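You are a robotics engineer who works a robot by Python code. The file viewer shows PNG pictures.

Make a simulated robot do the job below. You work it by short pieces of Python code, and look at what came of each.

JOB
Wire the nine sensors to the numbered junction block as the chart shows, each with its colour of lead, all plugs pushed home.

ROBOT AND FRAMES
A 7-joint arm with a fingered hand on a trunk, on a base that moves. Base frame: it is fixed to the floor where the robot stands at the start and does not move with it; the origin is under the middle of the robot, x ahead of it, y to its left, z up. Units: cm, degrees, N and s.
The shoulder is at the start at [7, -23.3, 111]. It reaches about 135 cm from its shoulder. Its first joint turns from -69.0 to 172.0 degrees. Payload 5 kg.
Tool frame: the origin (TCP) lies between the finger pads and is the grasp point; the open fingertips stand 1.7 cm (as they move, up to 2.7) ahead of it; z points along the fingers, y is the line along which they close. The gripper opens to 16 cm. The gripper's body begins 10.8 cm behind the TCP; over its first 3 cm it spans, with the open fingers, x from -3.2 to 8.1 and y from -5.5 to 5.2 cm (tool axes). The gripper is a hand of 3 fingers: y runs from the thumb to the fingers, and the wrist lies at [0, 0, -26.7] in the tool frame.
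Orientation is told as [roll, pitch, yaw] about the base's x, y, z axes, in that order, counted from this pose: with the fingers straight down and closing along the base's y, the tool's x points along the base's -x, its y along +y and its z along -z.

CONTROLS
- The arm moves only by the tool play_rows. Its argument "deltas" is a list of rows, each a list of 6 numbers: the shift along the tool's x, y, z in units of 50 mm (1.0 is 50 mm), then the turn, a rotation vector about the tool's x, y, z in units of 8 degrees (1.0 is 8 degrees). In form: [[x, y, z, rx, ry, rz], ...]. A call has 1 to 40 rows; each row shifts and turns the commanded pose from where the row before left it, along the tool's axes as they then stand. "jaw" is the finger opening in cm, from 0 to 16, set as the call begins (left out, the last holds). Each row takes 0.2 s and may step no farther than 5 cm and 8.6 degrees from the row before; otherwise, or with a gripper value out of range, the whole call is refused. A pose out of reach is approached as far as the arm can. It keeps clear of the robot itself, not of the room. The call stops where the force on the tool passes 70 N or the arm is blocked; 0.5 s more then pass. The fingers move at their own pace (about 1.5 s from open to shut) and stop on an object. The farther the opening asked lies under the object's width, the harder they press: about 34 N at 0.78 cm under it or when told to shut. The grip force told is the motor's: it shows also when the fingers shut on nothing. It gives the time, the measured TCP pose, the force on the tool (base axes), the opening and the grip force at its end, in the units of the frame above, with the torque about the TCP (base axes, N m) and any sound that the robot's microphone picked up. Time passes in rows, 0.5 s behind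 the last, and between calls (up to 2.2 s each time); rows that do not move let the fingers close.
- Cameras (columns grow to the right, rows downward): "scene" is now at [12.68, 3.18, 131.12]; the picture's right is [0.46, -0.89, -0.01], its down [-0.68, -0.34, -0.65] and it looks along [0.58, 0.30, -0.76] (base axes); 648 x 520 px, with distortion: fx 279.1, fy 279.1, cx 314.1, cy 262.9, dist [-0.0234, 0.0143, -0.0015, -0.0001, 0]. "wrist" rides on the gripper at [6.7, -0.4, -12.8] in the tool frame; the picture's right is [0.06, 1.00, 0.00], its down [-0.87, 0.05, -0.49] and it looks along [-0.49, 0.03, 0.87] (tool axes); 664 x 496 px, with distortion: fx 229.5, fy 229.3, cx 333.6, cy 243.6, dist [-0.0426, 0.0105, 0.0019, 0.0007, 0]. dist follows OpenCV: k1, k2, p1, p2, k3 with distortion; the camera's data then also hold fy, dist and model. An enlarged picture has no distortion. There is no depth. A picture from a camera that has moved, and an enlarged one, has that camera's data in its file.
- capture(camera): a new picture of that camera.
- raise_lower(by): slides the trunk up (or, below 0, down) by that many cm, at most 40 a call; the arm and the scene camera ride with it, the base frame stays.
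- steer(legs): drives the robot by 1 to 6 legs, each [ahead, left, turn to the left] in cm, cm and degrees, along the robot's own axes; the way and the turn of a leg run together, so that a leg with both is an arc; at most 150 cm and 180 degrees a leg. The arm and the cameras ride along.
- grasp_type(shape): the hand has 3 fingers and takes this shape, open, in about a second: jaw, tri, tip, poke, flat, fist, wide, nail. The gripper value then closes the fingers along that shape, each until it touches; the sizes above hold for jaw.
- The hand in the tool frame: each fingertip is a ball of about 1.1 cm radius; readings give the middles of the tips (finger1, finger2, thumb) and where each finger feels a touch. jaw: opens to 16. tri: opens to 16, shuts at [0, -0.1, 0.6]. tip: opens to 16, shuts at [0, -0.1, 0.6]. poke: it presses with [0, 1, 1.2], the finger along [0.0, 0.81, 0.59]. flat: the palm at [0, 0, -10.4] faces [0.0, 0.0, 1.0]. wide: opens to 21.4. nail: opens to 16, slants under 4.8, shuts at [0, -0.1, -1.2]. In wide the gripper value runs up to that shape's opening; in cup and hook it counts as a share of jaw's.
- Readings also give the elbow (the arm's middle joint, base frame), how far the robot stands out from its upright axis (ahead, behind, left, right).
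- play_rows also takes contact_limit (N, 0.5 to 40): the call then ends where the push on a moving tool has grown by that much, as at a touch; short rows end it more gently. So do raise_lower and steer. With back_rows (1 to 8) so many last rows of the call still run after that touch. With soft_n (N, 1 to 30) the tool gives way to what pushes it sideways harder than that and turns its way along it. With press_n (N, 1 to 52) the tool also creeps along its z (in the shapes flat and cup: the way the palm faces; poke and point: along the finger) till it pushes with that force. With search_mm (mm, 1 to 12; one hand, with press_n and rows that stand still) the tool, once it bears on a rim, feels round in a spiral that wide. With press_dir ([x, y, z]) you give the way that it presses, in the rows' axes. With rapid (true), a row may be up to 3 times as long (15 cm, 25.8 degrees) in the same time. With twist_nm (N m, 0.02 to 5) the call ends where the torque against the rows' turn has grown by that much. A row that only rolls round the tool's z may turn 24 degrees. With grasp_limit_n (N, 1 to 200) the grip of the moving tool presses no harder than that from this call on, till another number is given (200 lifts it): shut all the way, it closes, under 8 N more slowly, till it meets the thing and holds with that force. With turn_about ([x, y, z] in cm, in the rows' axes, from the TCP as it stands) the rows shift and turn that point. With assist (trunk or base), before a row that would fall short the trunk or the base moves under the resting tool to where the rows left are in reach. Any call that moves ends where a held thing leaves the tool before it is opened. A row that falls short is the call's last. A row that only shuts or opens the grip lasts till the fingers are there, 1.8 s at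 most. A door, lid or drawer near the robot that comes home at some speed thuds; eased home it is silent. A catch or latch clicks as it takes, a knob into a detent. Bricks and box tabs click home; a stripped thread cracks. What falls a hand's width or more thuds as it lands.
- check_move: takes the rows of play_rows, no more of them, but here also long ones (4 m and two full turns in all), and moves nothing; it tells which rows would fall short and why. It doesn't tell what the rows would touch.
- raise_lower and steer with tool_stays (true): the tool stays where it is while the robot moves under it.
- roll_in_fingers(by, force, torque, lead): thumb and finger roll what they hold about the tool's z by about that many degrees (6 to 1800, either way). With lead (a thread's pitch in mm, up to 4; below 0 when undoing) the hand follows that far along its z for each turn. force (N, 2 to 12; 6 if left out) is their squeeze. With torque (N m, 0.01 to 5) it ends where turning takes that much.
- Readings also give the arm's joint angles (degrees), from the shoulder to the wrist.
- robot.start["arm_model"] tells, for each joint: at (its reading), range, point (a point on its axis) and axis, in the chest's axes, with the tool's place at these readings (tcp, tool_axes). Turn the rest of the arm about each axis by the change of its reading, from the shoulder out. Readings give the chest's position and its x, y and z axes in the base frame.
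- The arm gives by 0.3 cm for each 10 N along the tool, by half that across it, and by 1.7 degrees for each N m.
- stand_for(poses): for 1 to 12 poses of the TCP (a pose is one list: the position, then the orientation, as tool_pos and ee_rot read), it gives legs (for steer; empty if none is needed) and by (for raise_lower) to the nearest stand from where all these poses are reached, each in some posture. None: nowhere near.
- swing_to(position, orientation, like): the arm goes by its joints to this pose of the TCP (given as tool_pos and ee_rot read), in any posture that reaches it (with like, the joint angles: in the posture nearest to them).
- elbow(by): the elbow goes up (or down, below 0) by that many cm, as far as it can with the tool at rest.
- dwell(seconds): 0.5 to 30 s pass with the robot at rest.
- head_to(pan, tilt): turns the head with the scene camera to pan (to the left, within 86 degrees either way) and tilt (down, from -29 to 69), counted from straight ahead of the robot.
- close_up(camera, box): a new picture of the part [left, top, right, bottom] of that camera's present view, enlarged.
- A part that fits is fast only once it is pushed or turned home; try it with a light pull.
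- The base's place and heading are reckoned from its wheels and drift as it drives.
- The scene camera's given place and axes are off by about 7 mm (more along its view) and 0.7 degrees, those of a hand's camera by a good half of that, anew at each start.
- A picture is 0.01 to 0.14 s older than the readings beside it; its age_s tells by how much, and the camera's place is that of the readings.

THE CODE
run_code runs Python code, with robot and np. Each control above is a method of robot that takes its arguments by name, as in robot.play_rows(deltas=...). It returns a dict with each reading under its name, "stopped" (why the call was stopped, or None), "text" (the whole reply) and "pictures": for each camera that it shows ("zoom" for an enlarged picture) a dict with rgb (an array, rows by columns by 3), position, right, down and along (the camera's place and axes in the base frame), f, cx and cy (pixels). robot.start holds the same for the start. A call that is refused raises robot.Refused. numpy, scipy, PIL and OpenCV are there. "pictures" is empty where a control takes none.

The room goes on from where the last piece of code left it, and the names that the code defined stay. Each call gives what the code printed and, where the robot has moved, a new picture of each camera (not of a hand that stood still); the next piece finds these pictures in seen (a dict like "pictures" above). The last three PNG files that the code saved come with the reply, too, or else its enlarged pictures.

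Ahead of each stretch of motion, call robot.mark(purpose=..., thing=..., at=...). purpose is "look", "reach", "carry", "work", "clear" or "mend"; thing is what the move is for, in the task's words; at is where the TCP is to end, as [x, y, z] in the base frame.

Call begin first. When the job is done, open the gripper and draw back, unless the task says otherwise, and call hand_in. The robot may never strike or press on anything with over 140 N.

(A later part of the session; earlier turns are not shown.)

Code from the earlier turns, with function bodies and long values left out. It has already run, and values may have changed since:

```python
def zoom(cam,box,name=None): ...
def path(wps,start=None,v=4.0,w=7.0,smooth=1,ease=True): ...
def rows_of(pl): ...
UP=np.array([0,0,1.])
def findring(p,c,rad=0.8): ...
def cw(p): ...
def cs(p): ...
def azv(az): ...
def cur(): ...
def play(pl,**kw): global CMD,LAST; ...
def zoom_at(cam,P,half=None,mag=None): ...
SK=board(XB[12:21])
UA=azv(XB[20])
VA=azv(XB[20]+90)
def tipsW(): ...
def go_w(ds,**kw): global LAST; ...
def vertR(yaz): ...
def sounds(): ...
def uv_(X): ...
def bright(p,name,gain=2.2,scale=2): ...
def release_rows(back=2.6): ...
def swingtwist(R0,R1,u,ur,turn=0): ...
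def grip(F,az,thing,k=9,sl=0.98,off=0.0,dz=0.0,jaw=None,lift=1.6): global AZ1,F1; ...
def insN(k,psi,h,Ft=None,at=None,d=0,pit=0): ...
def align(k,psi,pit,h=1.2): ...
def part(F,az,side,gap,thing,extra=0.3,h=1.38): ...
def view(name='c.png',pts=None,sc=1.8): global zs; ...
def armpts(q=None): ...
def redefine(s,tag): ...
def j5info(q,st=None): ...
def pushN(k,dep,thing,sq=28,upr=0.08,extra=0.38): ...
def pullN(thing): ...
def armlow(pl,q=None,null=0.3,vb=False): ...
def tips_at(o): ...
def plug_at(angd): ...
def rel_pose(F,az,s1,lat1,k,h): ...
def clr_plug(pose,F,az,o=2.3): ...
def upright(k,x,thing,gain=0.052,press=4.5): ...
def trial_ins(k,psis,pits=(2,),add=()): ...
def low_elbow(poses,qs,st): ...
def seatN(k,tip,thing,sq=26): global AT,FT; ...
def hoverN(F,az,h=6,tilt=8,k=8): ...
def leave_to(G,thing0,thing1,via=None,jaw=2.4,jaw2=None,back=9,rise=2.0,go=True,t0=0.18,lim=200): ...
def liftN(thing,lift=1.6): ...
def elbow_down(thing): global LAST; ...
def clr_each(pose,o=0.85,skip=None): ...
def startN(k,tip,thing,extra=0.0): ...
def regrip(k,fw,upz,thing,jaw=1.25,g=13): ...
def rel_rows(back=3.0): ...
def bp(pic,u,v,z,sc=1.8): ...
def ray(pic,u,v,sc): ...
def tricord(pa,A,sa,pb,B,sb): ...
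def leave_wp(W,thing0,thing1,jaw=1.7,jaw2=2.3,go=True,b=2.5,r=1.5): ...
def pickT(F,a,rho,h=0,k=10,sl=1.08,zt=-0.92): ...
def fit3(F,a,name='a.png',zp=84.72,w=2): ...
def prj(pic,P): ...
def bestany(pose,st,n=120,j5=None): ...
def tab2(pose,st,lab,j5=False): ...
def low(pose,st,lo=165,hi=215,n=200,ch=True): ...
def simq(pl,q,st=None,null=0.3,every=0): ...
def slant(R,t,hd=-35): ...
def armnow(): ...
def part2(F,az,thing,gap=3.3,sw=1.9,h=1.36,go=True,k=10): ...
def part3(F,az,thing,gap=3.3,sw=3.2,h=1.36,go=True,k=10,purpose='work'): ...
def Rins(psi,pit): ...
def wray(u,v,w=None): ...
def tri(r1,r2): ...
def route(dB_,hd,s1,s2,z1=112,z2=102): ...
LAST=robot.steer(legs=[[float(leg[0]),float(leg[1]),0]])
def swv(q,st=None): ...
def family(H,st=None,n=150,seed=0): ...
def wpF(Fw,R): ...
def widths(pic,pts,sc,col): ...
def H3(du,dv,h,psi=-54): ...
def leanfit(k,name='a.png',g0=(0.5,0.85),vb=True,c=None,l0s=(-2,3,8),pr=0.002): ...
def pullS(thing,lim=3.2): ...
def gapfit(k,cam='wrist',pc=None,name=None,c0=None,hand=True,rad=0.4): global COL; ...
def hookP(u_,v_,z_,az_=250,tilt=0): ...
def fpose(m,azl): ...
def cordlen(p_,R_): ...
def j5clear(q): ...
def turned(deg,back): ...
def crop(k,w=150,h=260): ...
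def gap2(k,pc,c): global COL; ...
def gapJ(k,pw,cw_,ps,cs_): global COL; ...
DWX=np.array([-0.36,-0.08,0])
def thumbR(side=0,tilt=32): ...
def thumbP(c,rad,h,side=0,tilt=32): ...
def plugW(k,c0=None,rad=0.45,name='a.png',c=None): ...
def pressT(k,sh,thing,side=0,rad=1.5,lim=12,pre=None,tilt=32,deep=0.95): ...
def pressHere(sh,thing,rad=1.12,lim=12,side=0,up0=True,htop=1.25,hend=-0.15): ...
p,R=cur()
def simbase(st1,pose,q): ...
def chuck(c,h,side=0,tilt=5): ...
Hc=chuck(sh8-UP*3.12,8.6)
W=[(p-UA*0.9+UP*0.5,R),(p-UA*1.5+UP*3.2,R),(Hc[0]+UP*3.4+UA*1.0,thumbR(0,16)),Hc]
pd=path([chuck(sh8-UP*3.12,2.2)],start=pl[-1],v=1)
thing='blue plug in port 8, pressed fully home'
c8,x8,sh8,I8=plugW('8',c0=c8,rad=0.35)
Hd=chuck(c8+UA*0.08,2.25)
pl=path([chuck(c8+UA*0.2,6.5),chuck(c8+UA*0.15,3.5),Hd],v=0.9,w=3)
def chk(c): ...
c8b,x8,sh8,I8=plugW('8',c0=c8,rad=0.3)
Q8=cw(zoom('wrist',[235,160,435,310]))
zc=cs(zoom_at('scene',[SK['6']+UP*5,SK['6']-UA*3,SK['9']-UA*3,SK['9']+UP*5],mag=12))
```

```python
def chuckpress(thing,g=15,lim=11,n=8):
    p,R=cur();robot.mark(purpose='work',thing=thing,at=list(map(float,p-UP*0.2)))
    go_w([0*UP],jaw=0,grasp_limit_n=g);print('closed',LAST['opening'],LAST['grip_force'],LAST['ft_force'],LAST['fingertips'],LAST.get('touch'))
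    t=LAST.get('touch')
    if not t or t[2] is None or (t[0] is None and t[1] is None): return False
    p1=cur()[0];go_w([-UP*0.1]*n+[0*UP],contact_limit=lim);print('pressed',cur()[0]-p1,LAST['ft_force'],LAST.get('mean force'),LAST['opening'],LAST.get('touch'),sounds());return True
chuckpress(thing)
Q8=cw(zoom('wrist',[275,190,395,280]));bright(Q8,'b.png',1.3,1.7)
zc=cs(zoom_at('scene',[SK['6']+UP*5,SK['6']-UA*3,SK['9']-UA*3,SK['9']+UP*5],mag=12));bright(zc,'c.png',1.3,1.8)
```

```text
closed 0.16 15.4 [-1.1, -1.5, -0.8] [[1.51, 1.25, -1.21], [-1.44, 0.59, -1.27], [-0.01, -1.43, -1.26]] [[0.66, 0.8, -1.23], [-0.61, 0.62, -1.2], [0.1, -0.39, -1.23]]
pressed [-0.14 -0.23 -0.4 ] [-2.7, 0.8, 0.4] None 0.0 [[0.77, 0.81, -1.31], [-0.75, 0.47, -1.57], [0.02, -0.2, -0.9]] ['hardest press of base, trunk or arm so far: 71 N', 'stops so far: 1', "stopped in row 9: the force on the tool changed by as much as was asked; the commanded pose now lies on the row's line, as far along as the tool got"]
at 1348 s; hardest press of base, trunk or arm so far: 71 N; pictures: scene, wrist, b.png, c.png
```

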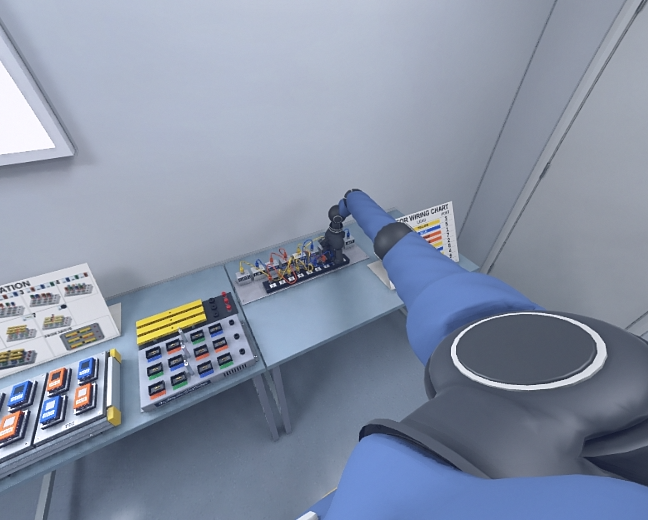

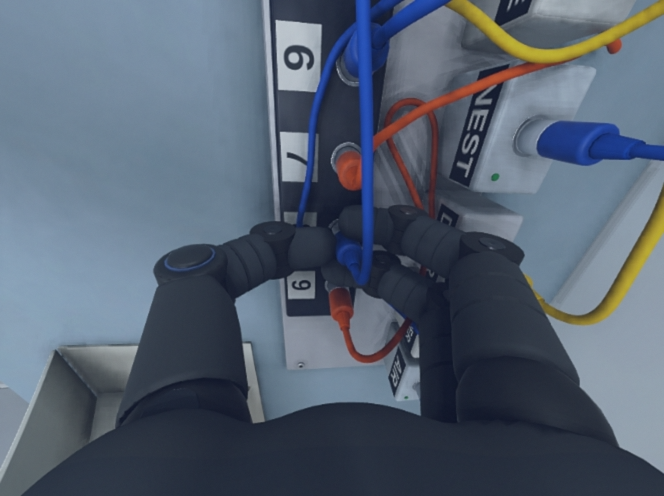

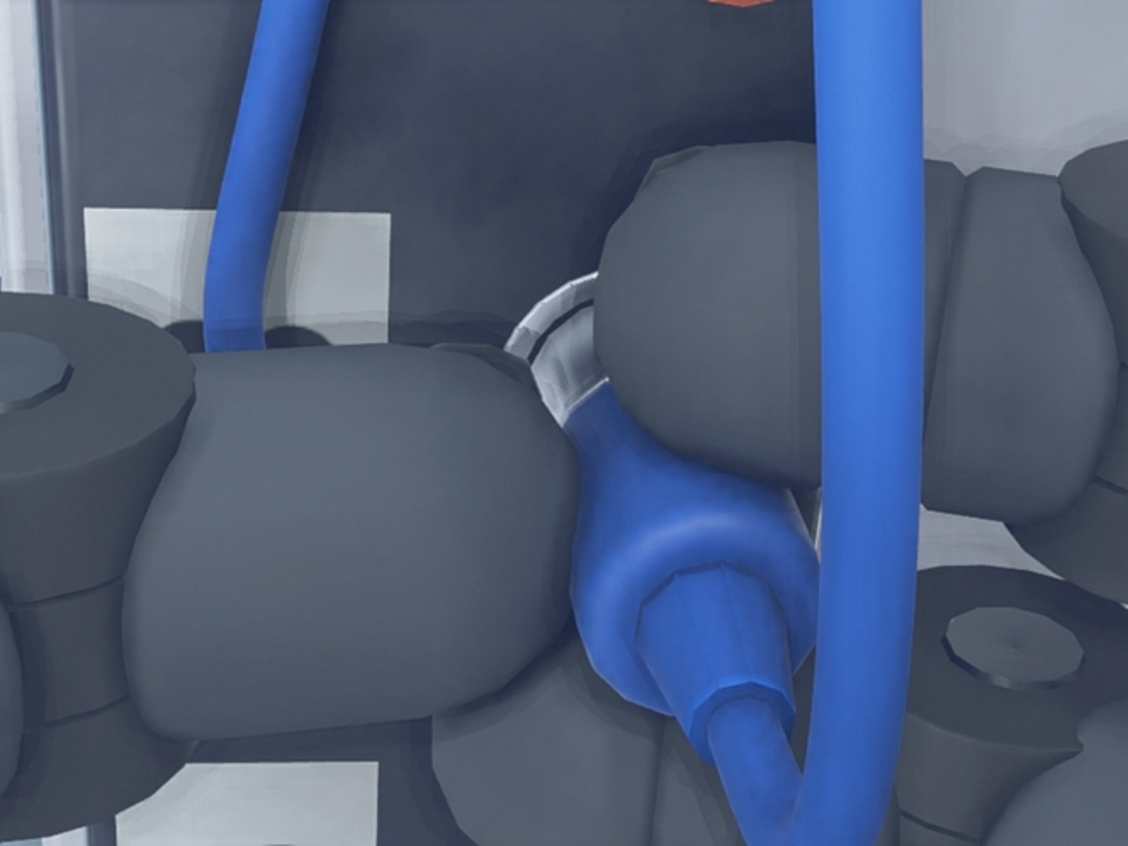

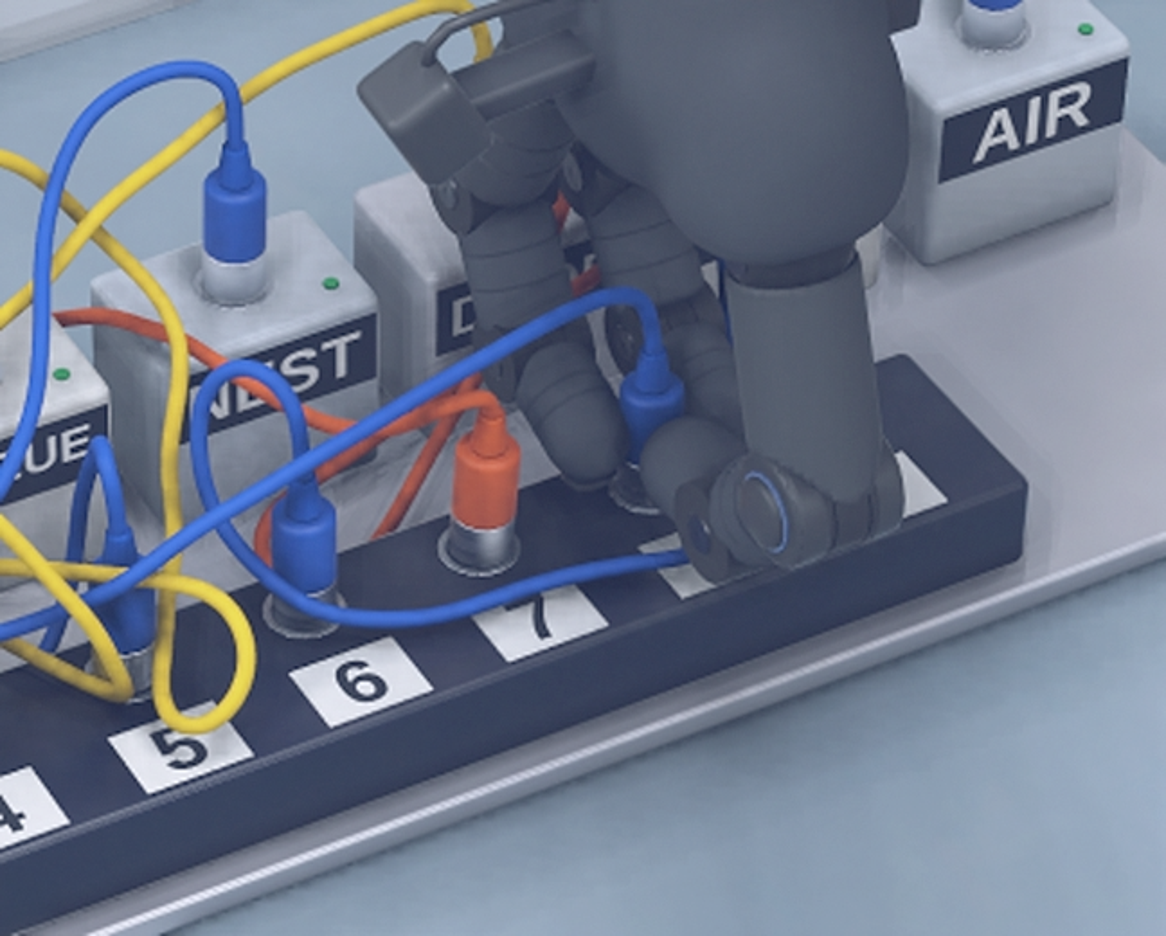

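```python
def release_to(c_next,thing0,thing1,h=8.0,side=0,tilt=5,via=None,go=True):
    p,R=cur();H=chuck(c_next,h,side,tilt)
    rl=[(p,R),(p,R),(p+UP*0.05,R),(p+UP*0.5,R)];top=max(H[0][2],p[2]+5.5)
    pl=path([(np.r_[p[:2],top-1.2],R)]+(via or [(np.r_[(p[:2]*0.5+H[0][:2]*0.5),top+0.3],H[1])])+[H],start=rl[-1],v=1.8,w=4)
    simq(rl+pl[1:]+path([chuck(c_next,2.2,side,tilt)],start=pl[-1],v=1)[1:],LAST['joint angles']);txt=robot.check_move(deltas=rows_of(rl+pl[1:]+path([chuck(c_next,2.0,side,tilt)],start=pl[-1],v=2)[1:]))['text'].split('\n')[0];print(txt)
    if not go or 'every row' not in txt: return False
    robot.mark(purpose='clear',thing=thing0,at=list(map(float,p+UP*5)))
    play(rl[:2],jaw=2.4,grasp_limit_n=200)
    robot.mark(purpose='reach',thing=thing1,at=list(map(float,H[0])))
    play(rl[1:2]+rl[3:]+pl[1:],contact_limit=8) if False else play(rl[1:2]+rl[3:]+pl[1:])
    return True
def scenegap(ks):
    for k in ks:
        pc=cs(zoom_at('scene',[SK[k]-UP*0.8,SK[k]+UP*4.6],mag=12));c_=findring(pc,SK[k]+np.array([-0.355,-0.135,0]),0.15)[0]
        s,x_,im=gap2(k,pc,c_);print(k,'ring',(c_-SK[k]).round(2),'scene score %.2f lean %.1f %.1f gap %.2f'%(s,*x_[:3]))
c7=SK['7']+(c8b-SK['8'])
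thing7='orange plug in port 7, pressed fully home'
if release_to(c7,thing,thing7):
    c7,x7,sh7,I7=plugW('7',c0=c7,rad=0.35);chk(c7)
    Q8=cw(zoom('wrist',[215,120,455,300]));bright(Q8,'b.png',1.3,1.7)
    zc=cs(zoom_at('scene',[SK['6']+UP*5,SK['6']-UA*3,SK['9']-UA*3,SK['9']+UP*5],mag=12));bright(zc,'c.png',1.3,1.8)
```

```text
margin 3(j5) chart 15.3 err 0.0 q [ 50.  41. -21.  31. -73. -46.  65.] sw 135
every row is in reach
t 1349.1 stop None pos [50.15 32.15 87.76] err [-0.17  0.12 -0.04] ang 0.3 F [0.2, -0.2, 0.3] open 2.72 grip 0.1 q [52.6, 42.6, -24.4, 26.1, -70.7, -41.5, 60.7] elb [3.77, 35.44, 131.58]
    mean force: [-1.47, 0.37, 0.89] | torque: [0.04, -0.03, -0.06] | fingertips: [[1.53, 2.23, -1.2], [-1.46, 2.62, -1.13], [-0.05, -2.54, -1.35]] | joints allow a turn about the tool's z of: [330.0, -290.0] | hardest press of base, trunk or arm so far: 71 N | stops so far: 1
t 1351.1 stop None pos [49.76 36.65 94.23] err [-0.05 -0.08  0.1 ] ang 0.2 F [0.1, 0.3, 0.5] open 2.5 grip 0.1 q [51.0, 43.6, -21.8, 38.8, -81.9, -45.2, 75.2] elb [2.74, 34.23, 130.93]
    torque: [0.01, 0.0, 0.01] | fingertips: [[1.53, 2.23, -1.2], [-1.5, 2.33, -1.19], [0.03, -2.44, -1.3]] | joints allow a turn about the tool's z of: [340.0, -260.0] | hardest press of base, trunk or arm so far: 71 N | stops so far: 1
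7 ring [-0.32 -0.21  0.  ] 1777 score 0.44 lean -2.1 -3.0 gap -0.06 dv -0.06
[[1.85, 1.55, 8.22], [1.95, -1.49, 8.22], [-2.81, 0.06, 7.9]]
at 1351 s; hardest press of base, trunk or arm so far: 71 N; pictures: scene, wrist, a.png, b.png, c.png
```

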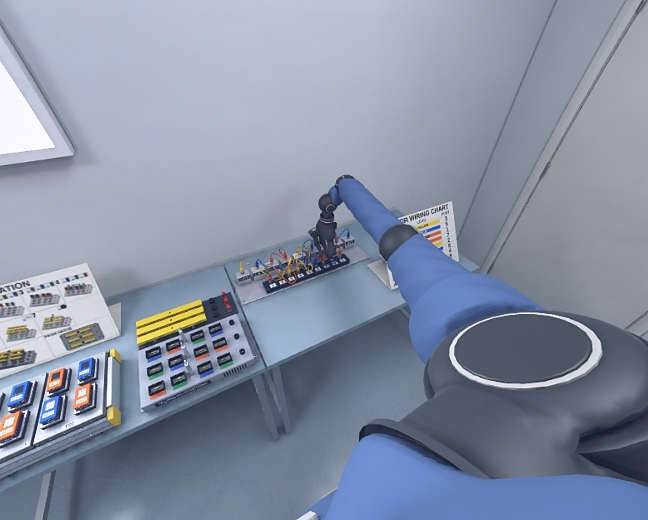

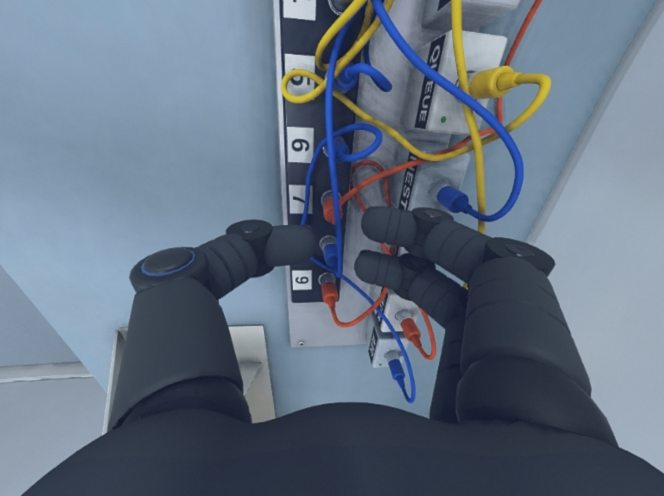

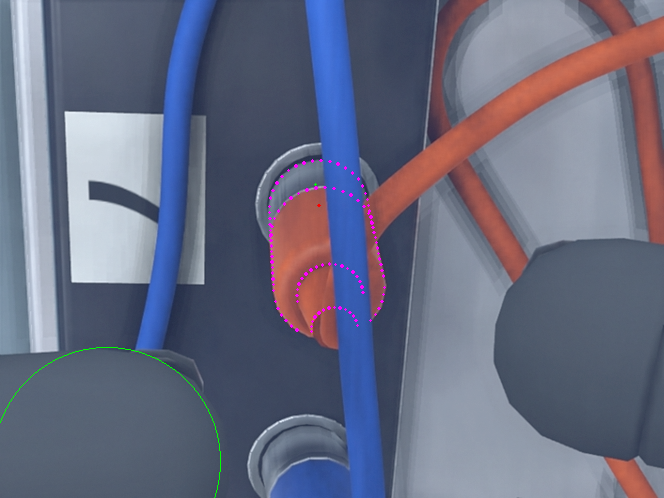

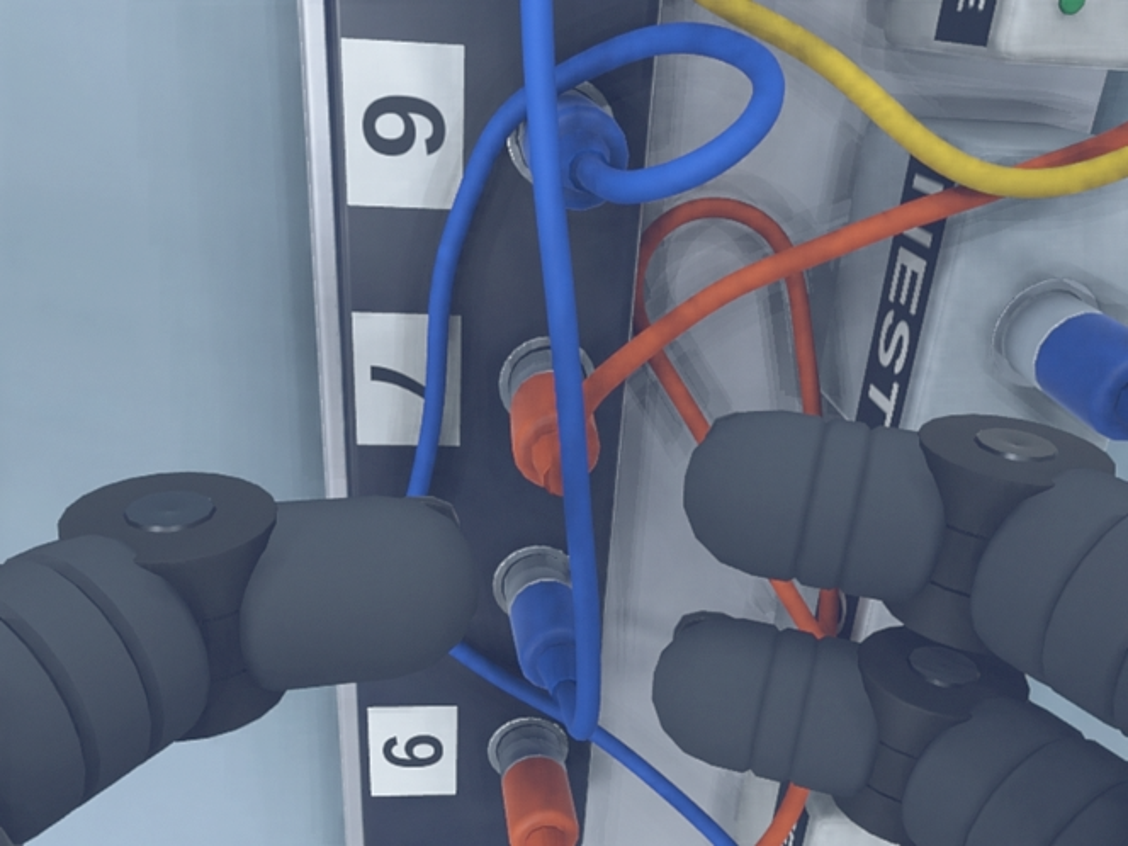

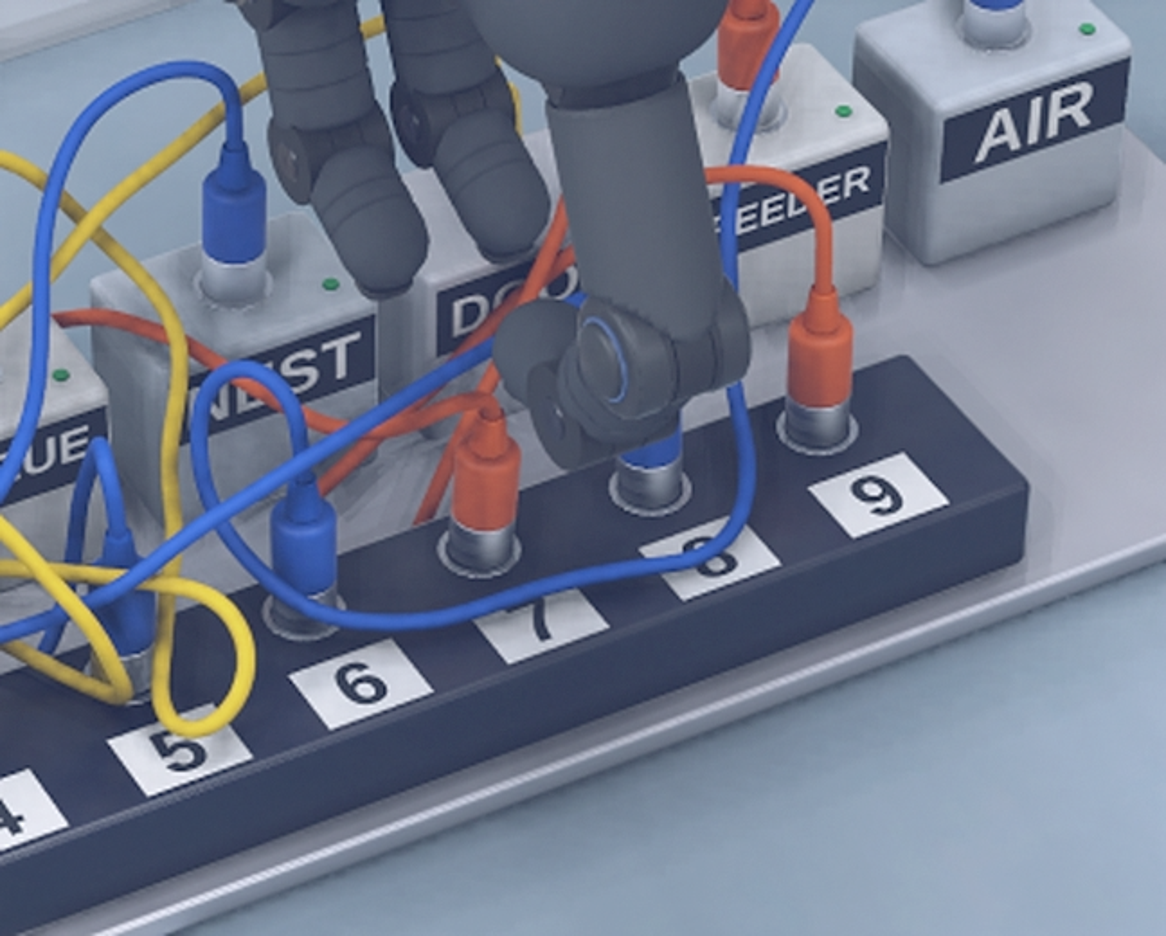

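```python
def down_on(k,c,side=0,tilt=5,du=0.12,h=2.25,lim=6):
    d=azv(7+side);pl=path([chuck(c+d*du,6.0,side,tilt),chuck(c+d*du,3.6,side,tilt),chuck(c+d*du,h,side,tilt)],v=1.0,w=3)
    play(pl,contact_limit=lim)
    pc=cw(zoom_at('wrist',[c-UP*0.8,c+UP*4.6],mag=6));c2,u,sc=findring(pc,c,0.3)[:3];print('ring',(c2-SK[k]).round(2),int(sc));chk(c2)
    Q=cw(zoom('wrist',[235,160,435,310]));bright(Q,'b.png',1.3,1.7)
    T=tipsW()-c2;ex=abs((T[0]+T[1])@np.cross(UP,d))/2;ey=((T[0]+T[1])@d/2+T[2]@d)/2+0.45
    print('off-centre',round(ex,2),round(ey,2));return (not LAST['stopped']) and ex<0.3 and abs(ey)<0.3,c2
ok,c7=down_on('7',c7)
if ok: chuckpress(thing7,g=13,lim=10)
Q8=cw(zoom('wrist',[275,190,395,280]));bright(Q8,'a.png',1.3,1.7)
zc=cs(zoom_at('scene',[SK['5']+UP*5,SK['5']-UA*3,SK['8']-UA*3,SK['8']+UP*5],mag=12));bright(zc,'c.png',1.3,1.8)
```

```text
t 1354.0 stop None pos [50.05 36.85 88.31] err [ 0.13  0.2  -0.07] ang 0.3 F [0.7, -0.2, 0.3] open 2.4 grip 0.1 q [50.8, 41.4, -24.0, 32.3, -74.0, -43.7, 67.8] elb [3.01, 36.18, 130.05]
    torque: [-0.01, 0.0, -0.01] | fingertips: [[1.53, 2.19, -1.15], [-1.5, 2.33, -1.19], [0.03, -2.44, -1.3]] | joints allow a turn about the tool's z of: [330.0, -300.0] | hardest press of base, trunk or arm so far: 71 N | stops so far: 1
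ring [-0.28 -0.11  0.  ] 2621
[[2.09, 1.62, 2.23], [2.22, -1.41, 2.29], [-2.54, 0.13, 2.0]]
off-centre 0.11 0.26
closed 0.0 9.1 [-0.7, -0.6, -0.1] [[1.5, 0.67, -1.12], [-1.44, 0.8, -1.2], [0.03, -1.54, -1.34]] [[0.71, 0.4, -1.17], [-0.65, 0.49, -1.19], [-0.05, -0.62, -1.25]]
pressed [ 0.01 -0.   -0.14] [-3.2, 0.1, 1.1] None 0.0 [[0.71, 0.54, -1.25], [-0.79, 0.49, -1.31], [-0.13, -0.35, -0.86]] ['hardest press of base, trunk or arm so far: 71 N', 'stops so far: 1', "stopped in row 8: the force on the tool changed by as much as was asked; the commanded pose now lies on the row's line, as far along as the tool got"]
at 1358 s; hardest press of base, trunk or arm so far: 71 N; pictures: scene, wrist, b.png, a.png, c.png
```

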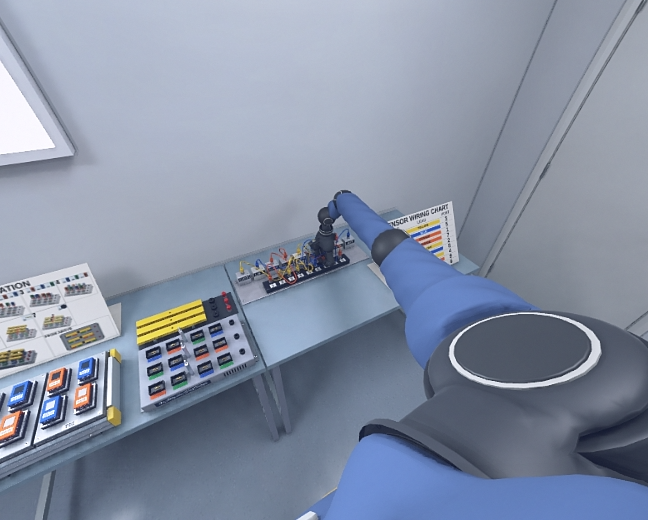

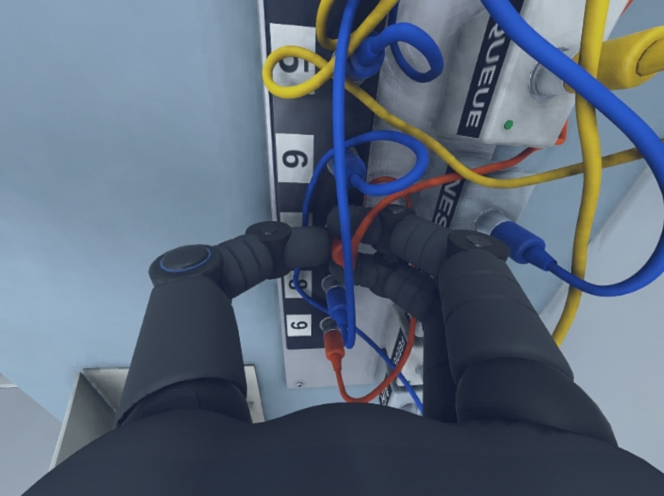

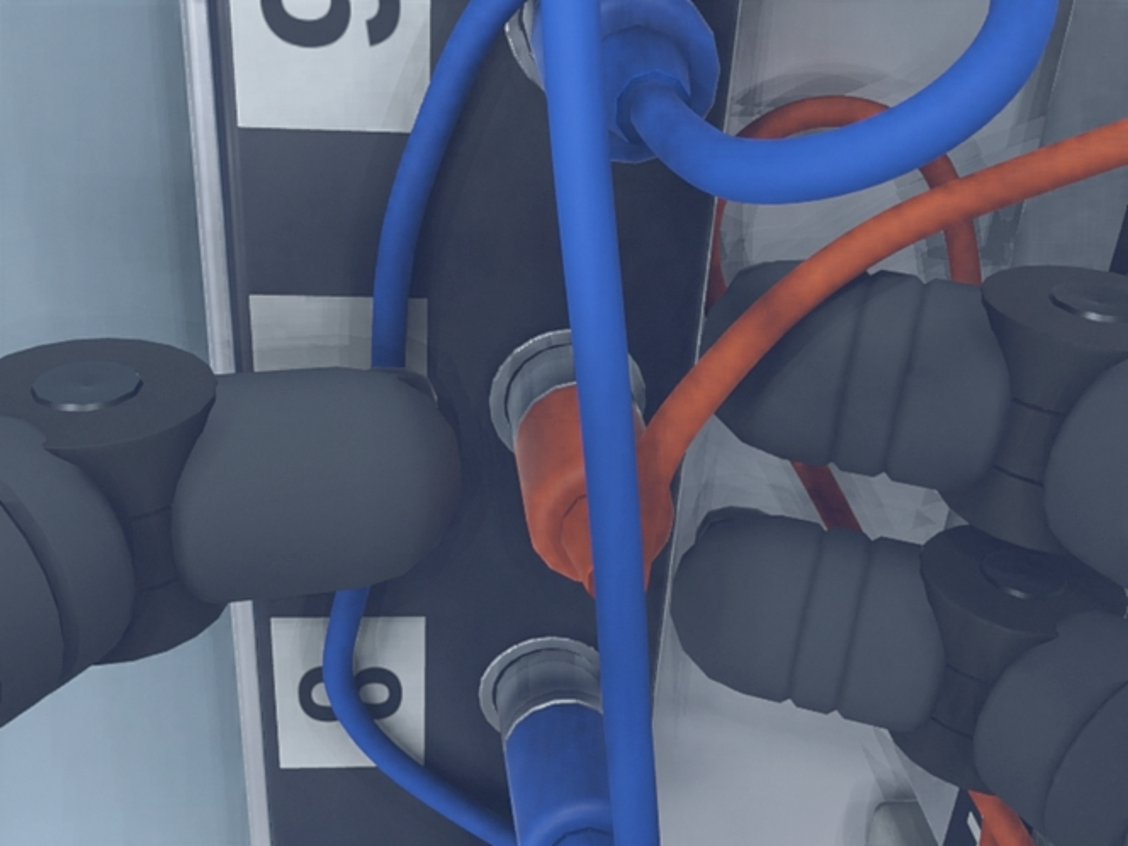

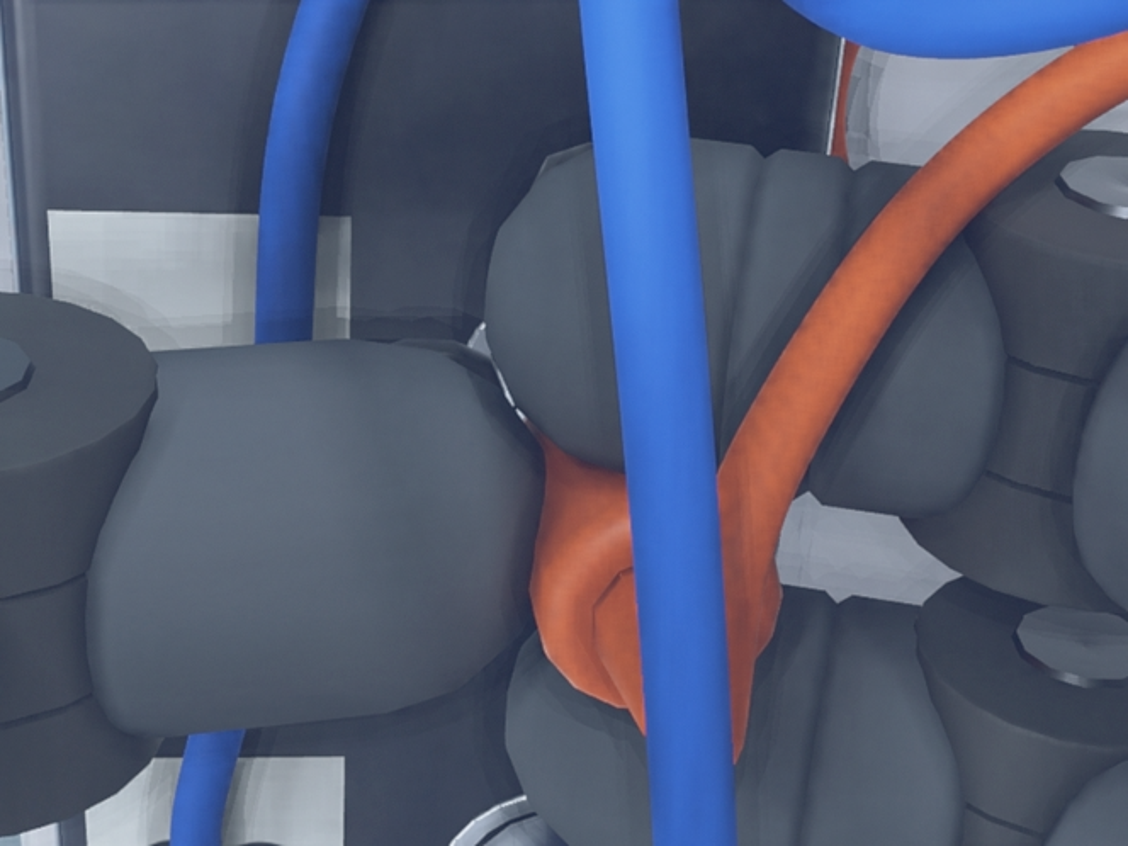

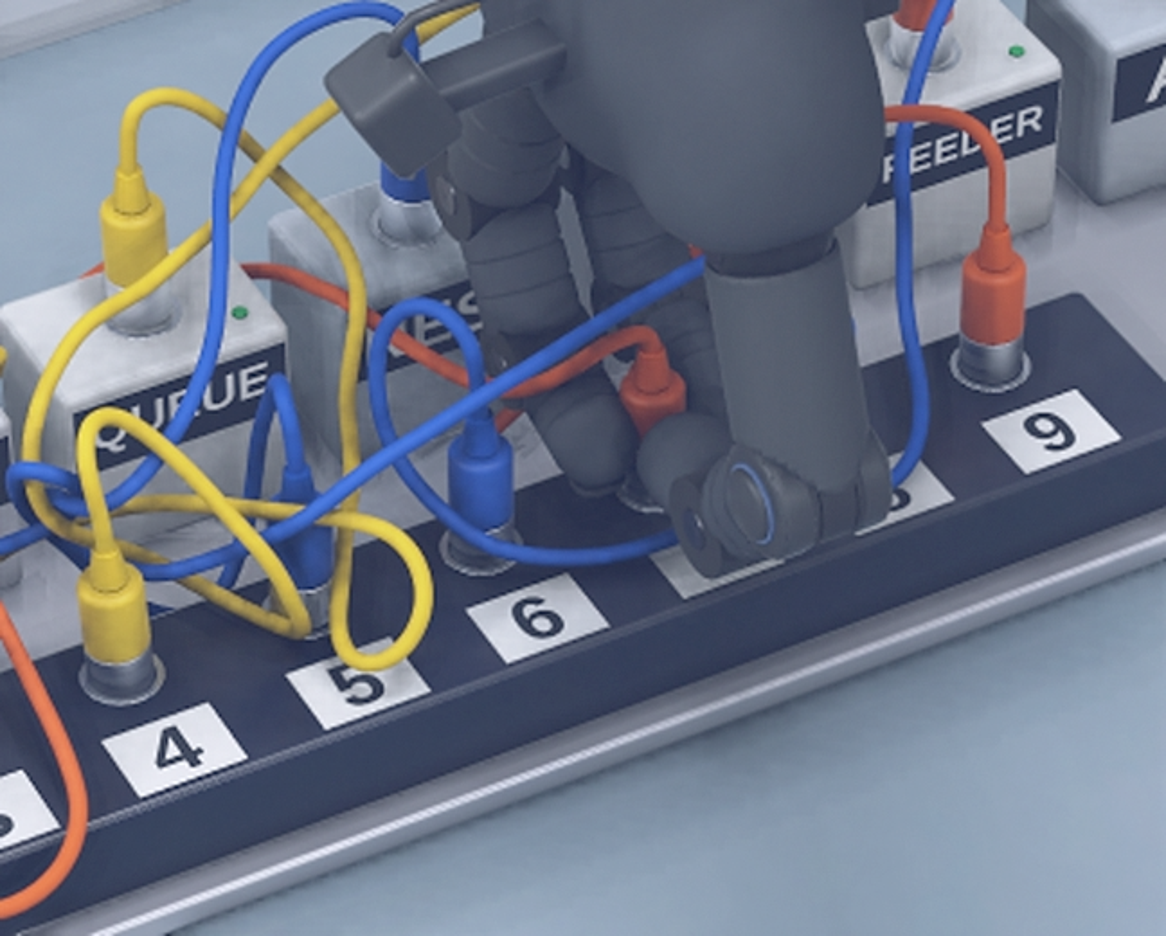

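```python
def release_to(c_next,thing0,thing1,h=8.0,side=0,tilt=5,via=None,go=True,slip=np.zeros(3),jaw=2.6,hn=2.1):
    p,R=cur();H=chuck(c_next,h,side,tilt);top=max(H[0][2],p[2]+5.5);p2=p+slip
    rl=[(p,R),(p+slip*0.7+UP*0.1,R),(p2+UP*0.7,R),(p2+UP*1.7,R),(p2+UP*2.9,R),(p2+UP*4.1,R)]
    pl=path([(np.r_[p2[:2],top-0.4],R)]+(via or [(np.r_[(p[:2]*0.5+H[0][:2]*0.5),top+0.4],H[1])])+[H],start=rl[-1],v=2.0,w=4)
    full=rl+pl[1:]+path([chuck(c_next,hn,side,tilt)],start=pl[-1],v=2)[1:]
    simq(full,LAST['joint angles']);txt=robot.check_move(deltas=rows_of(full))['text'].split('\n')[0];print(txt)
    if not go or 'every row' not in txt: return False
    robot.mark(purpose='clear',thing=thing0,at=list(map(float,rl[-1][0])))
    go_w([0*UP],jaw=jaw,grasp_limit_n=200);play(rl,contact_limit=4)
    if LAST['stopped']: return False
    robot.mark(purpose='reach',thing=thing1,at=list(map(float,H[0])))
    play(pl,jaw=2.3);return True
c5=SK['5']+(c7-SK['7']);thing5='blue plug in port 5, pressed fully home'
if release_to(c5,thing7,thing5,slip=-VA*0.7,h=8.6):
    pc=cw(zoom_at('wrist',[c5-UP*0.8,c5+UP*4.6],mag=6));c6_=findring(cw(zoom_at('wrist',[c7],mag=6)),c7,0.35);c4_=findring(cw(zoom_at('wrist',[SK['4']+DWX],mag=6)),SK['4']+DWX,0.35);print(c6_[0]-SK['7'],c6_[2],c4_[0]-SK['4'],c4_[2])
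Q8=cw(zoom('wrist',[225,125,445,290]));bright(Q8,'b.png',1.3,1.7)
zc=cs(zoom_at('scene',[SK['5']+UP*5,SK['5']-UA*3,SK['8']-UA*3,SK['8']+UP*5],mag=12));bright(zc,'c.png',1.3,1.8)
```

```text
margin 0(j5) chart 18.6 err 0.0 q [ 54.  43. -48.  42. -74. -28.  87.] sw 113
every row is in reach
t 1361.1 stop None pos [49.99 36.04 92.01] err [-0.11 -0.12 -0.26] ang 0.1 F [-0.4, 0.0, 0.2] open 2.7 grip 0.0 q [51.3, 43.0, -22.9, 35.8, -79.0, -44.8, 72.0] elb [2.9, 34.69, 130.92]
    torque: [0.01, -0.02, -0.03] | fingertips: [[1.49, 2.49, -1.21], [-1.52, 2.35, -1.25], [-0.02, -2.61, -1.34]] | joints allow a turn about the tool's z of: [340.0, -290.0] | hardest press of base, trunk or arm so far: 71 N | stops so far: 1
t 1363.4 stop None pos [48.59 45.62 94.75] err [-0.15 -0.05  0.03] ang 0.1 F [-0.3, -0.2, -0.4] open 2.21 grip 0.1 q [52.0, 43.4, -33.1, 48.4, -84.7, -38.8, 90.2] elb [2.93, 34.94, 130.55]
    torque: [0.0, 0.02, 0.0] | fingertips: [[1.5, 2.15, -1.19], [-1.48, 2.21, -1.2], [0.04, -2.24, -1.26]] | joints allow a turn about the tool's z of: [80.0, -280.0] | hardest press of base, trunk or arm so far: 71 N | stops so far: 1
[-0.33 -0.12  0.  ] 814.7148004550662 [-0.32 -0.12  0.  ] 4018.807174807706
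at 1363 s; hardest press of base, trunk or arm so far: 71 N; pictures: scene, wrist, b.png, c.png
```

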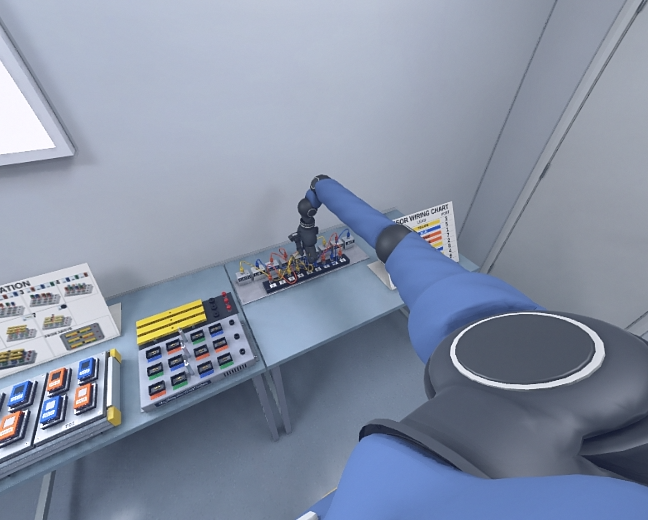

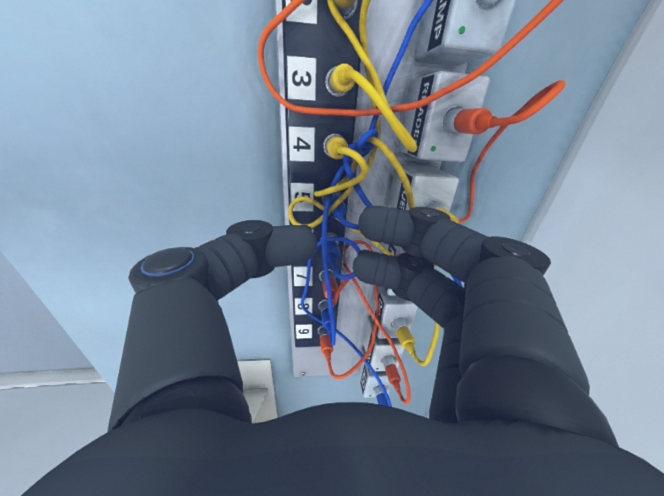

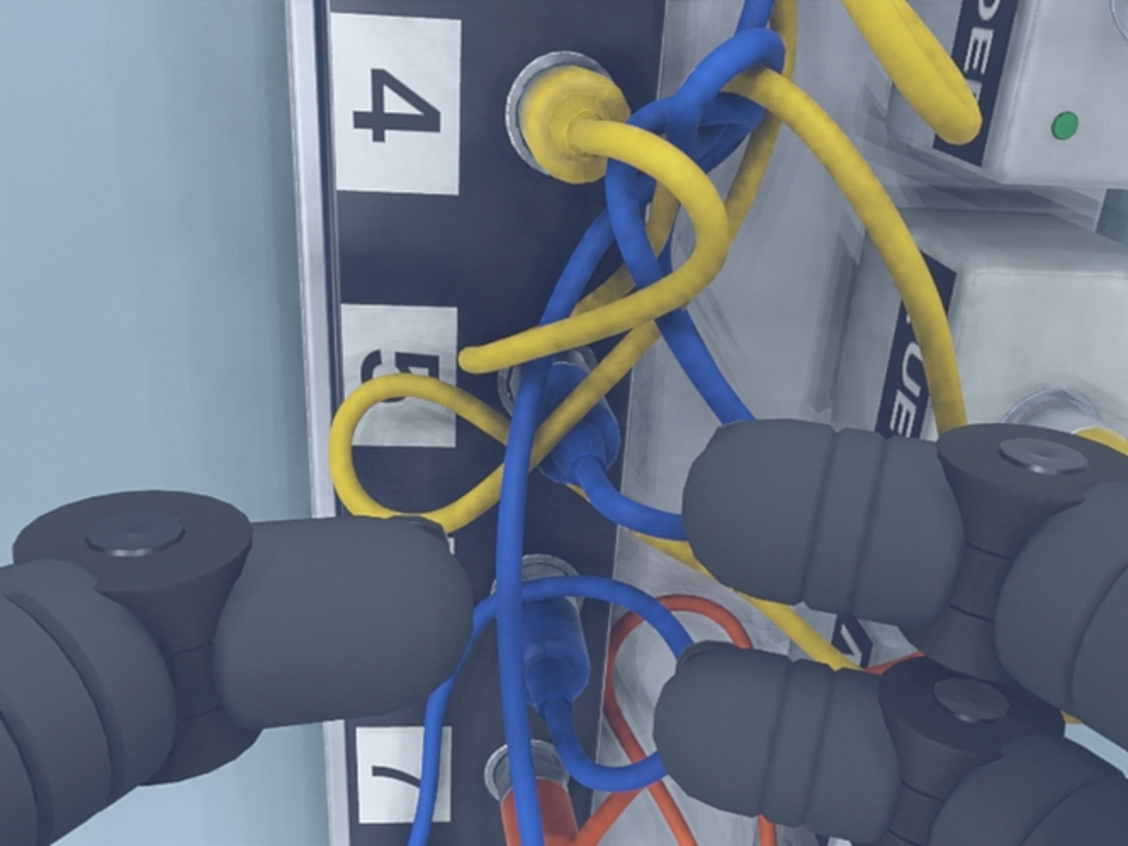

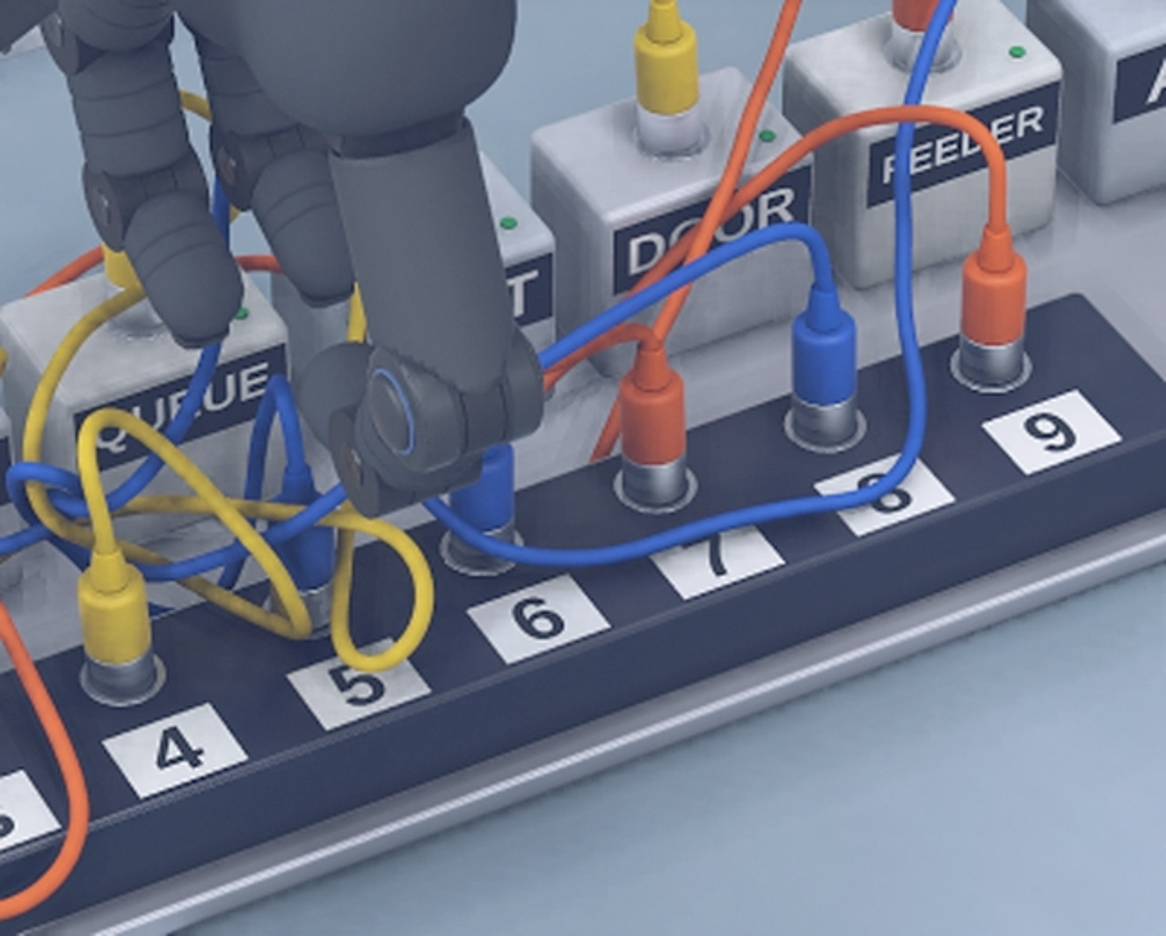

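```python
import time
s=robot.capture(camera='scene'); w=robot.capture(camera='wrist')
from PIL import Image
Image.fromarray(s['pictures']['scene']['rgb']).resize((1296,1040),Image.LANCZOS).save('s.png')
Image.fromarray(w['pictures']['wrist']['rgb']).resize((1328,992),Image.LANCZOS).save('w.png')
print(s['text'][:1500])
```

```text
taken
at 1363 s; hardest press of base, trunk or arm so far: 71 N; pictures: s.png, w.png
```

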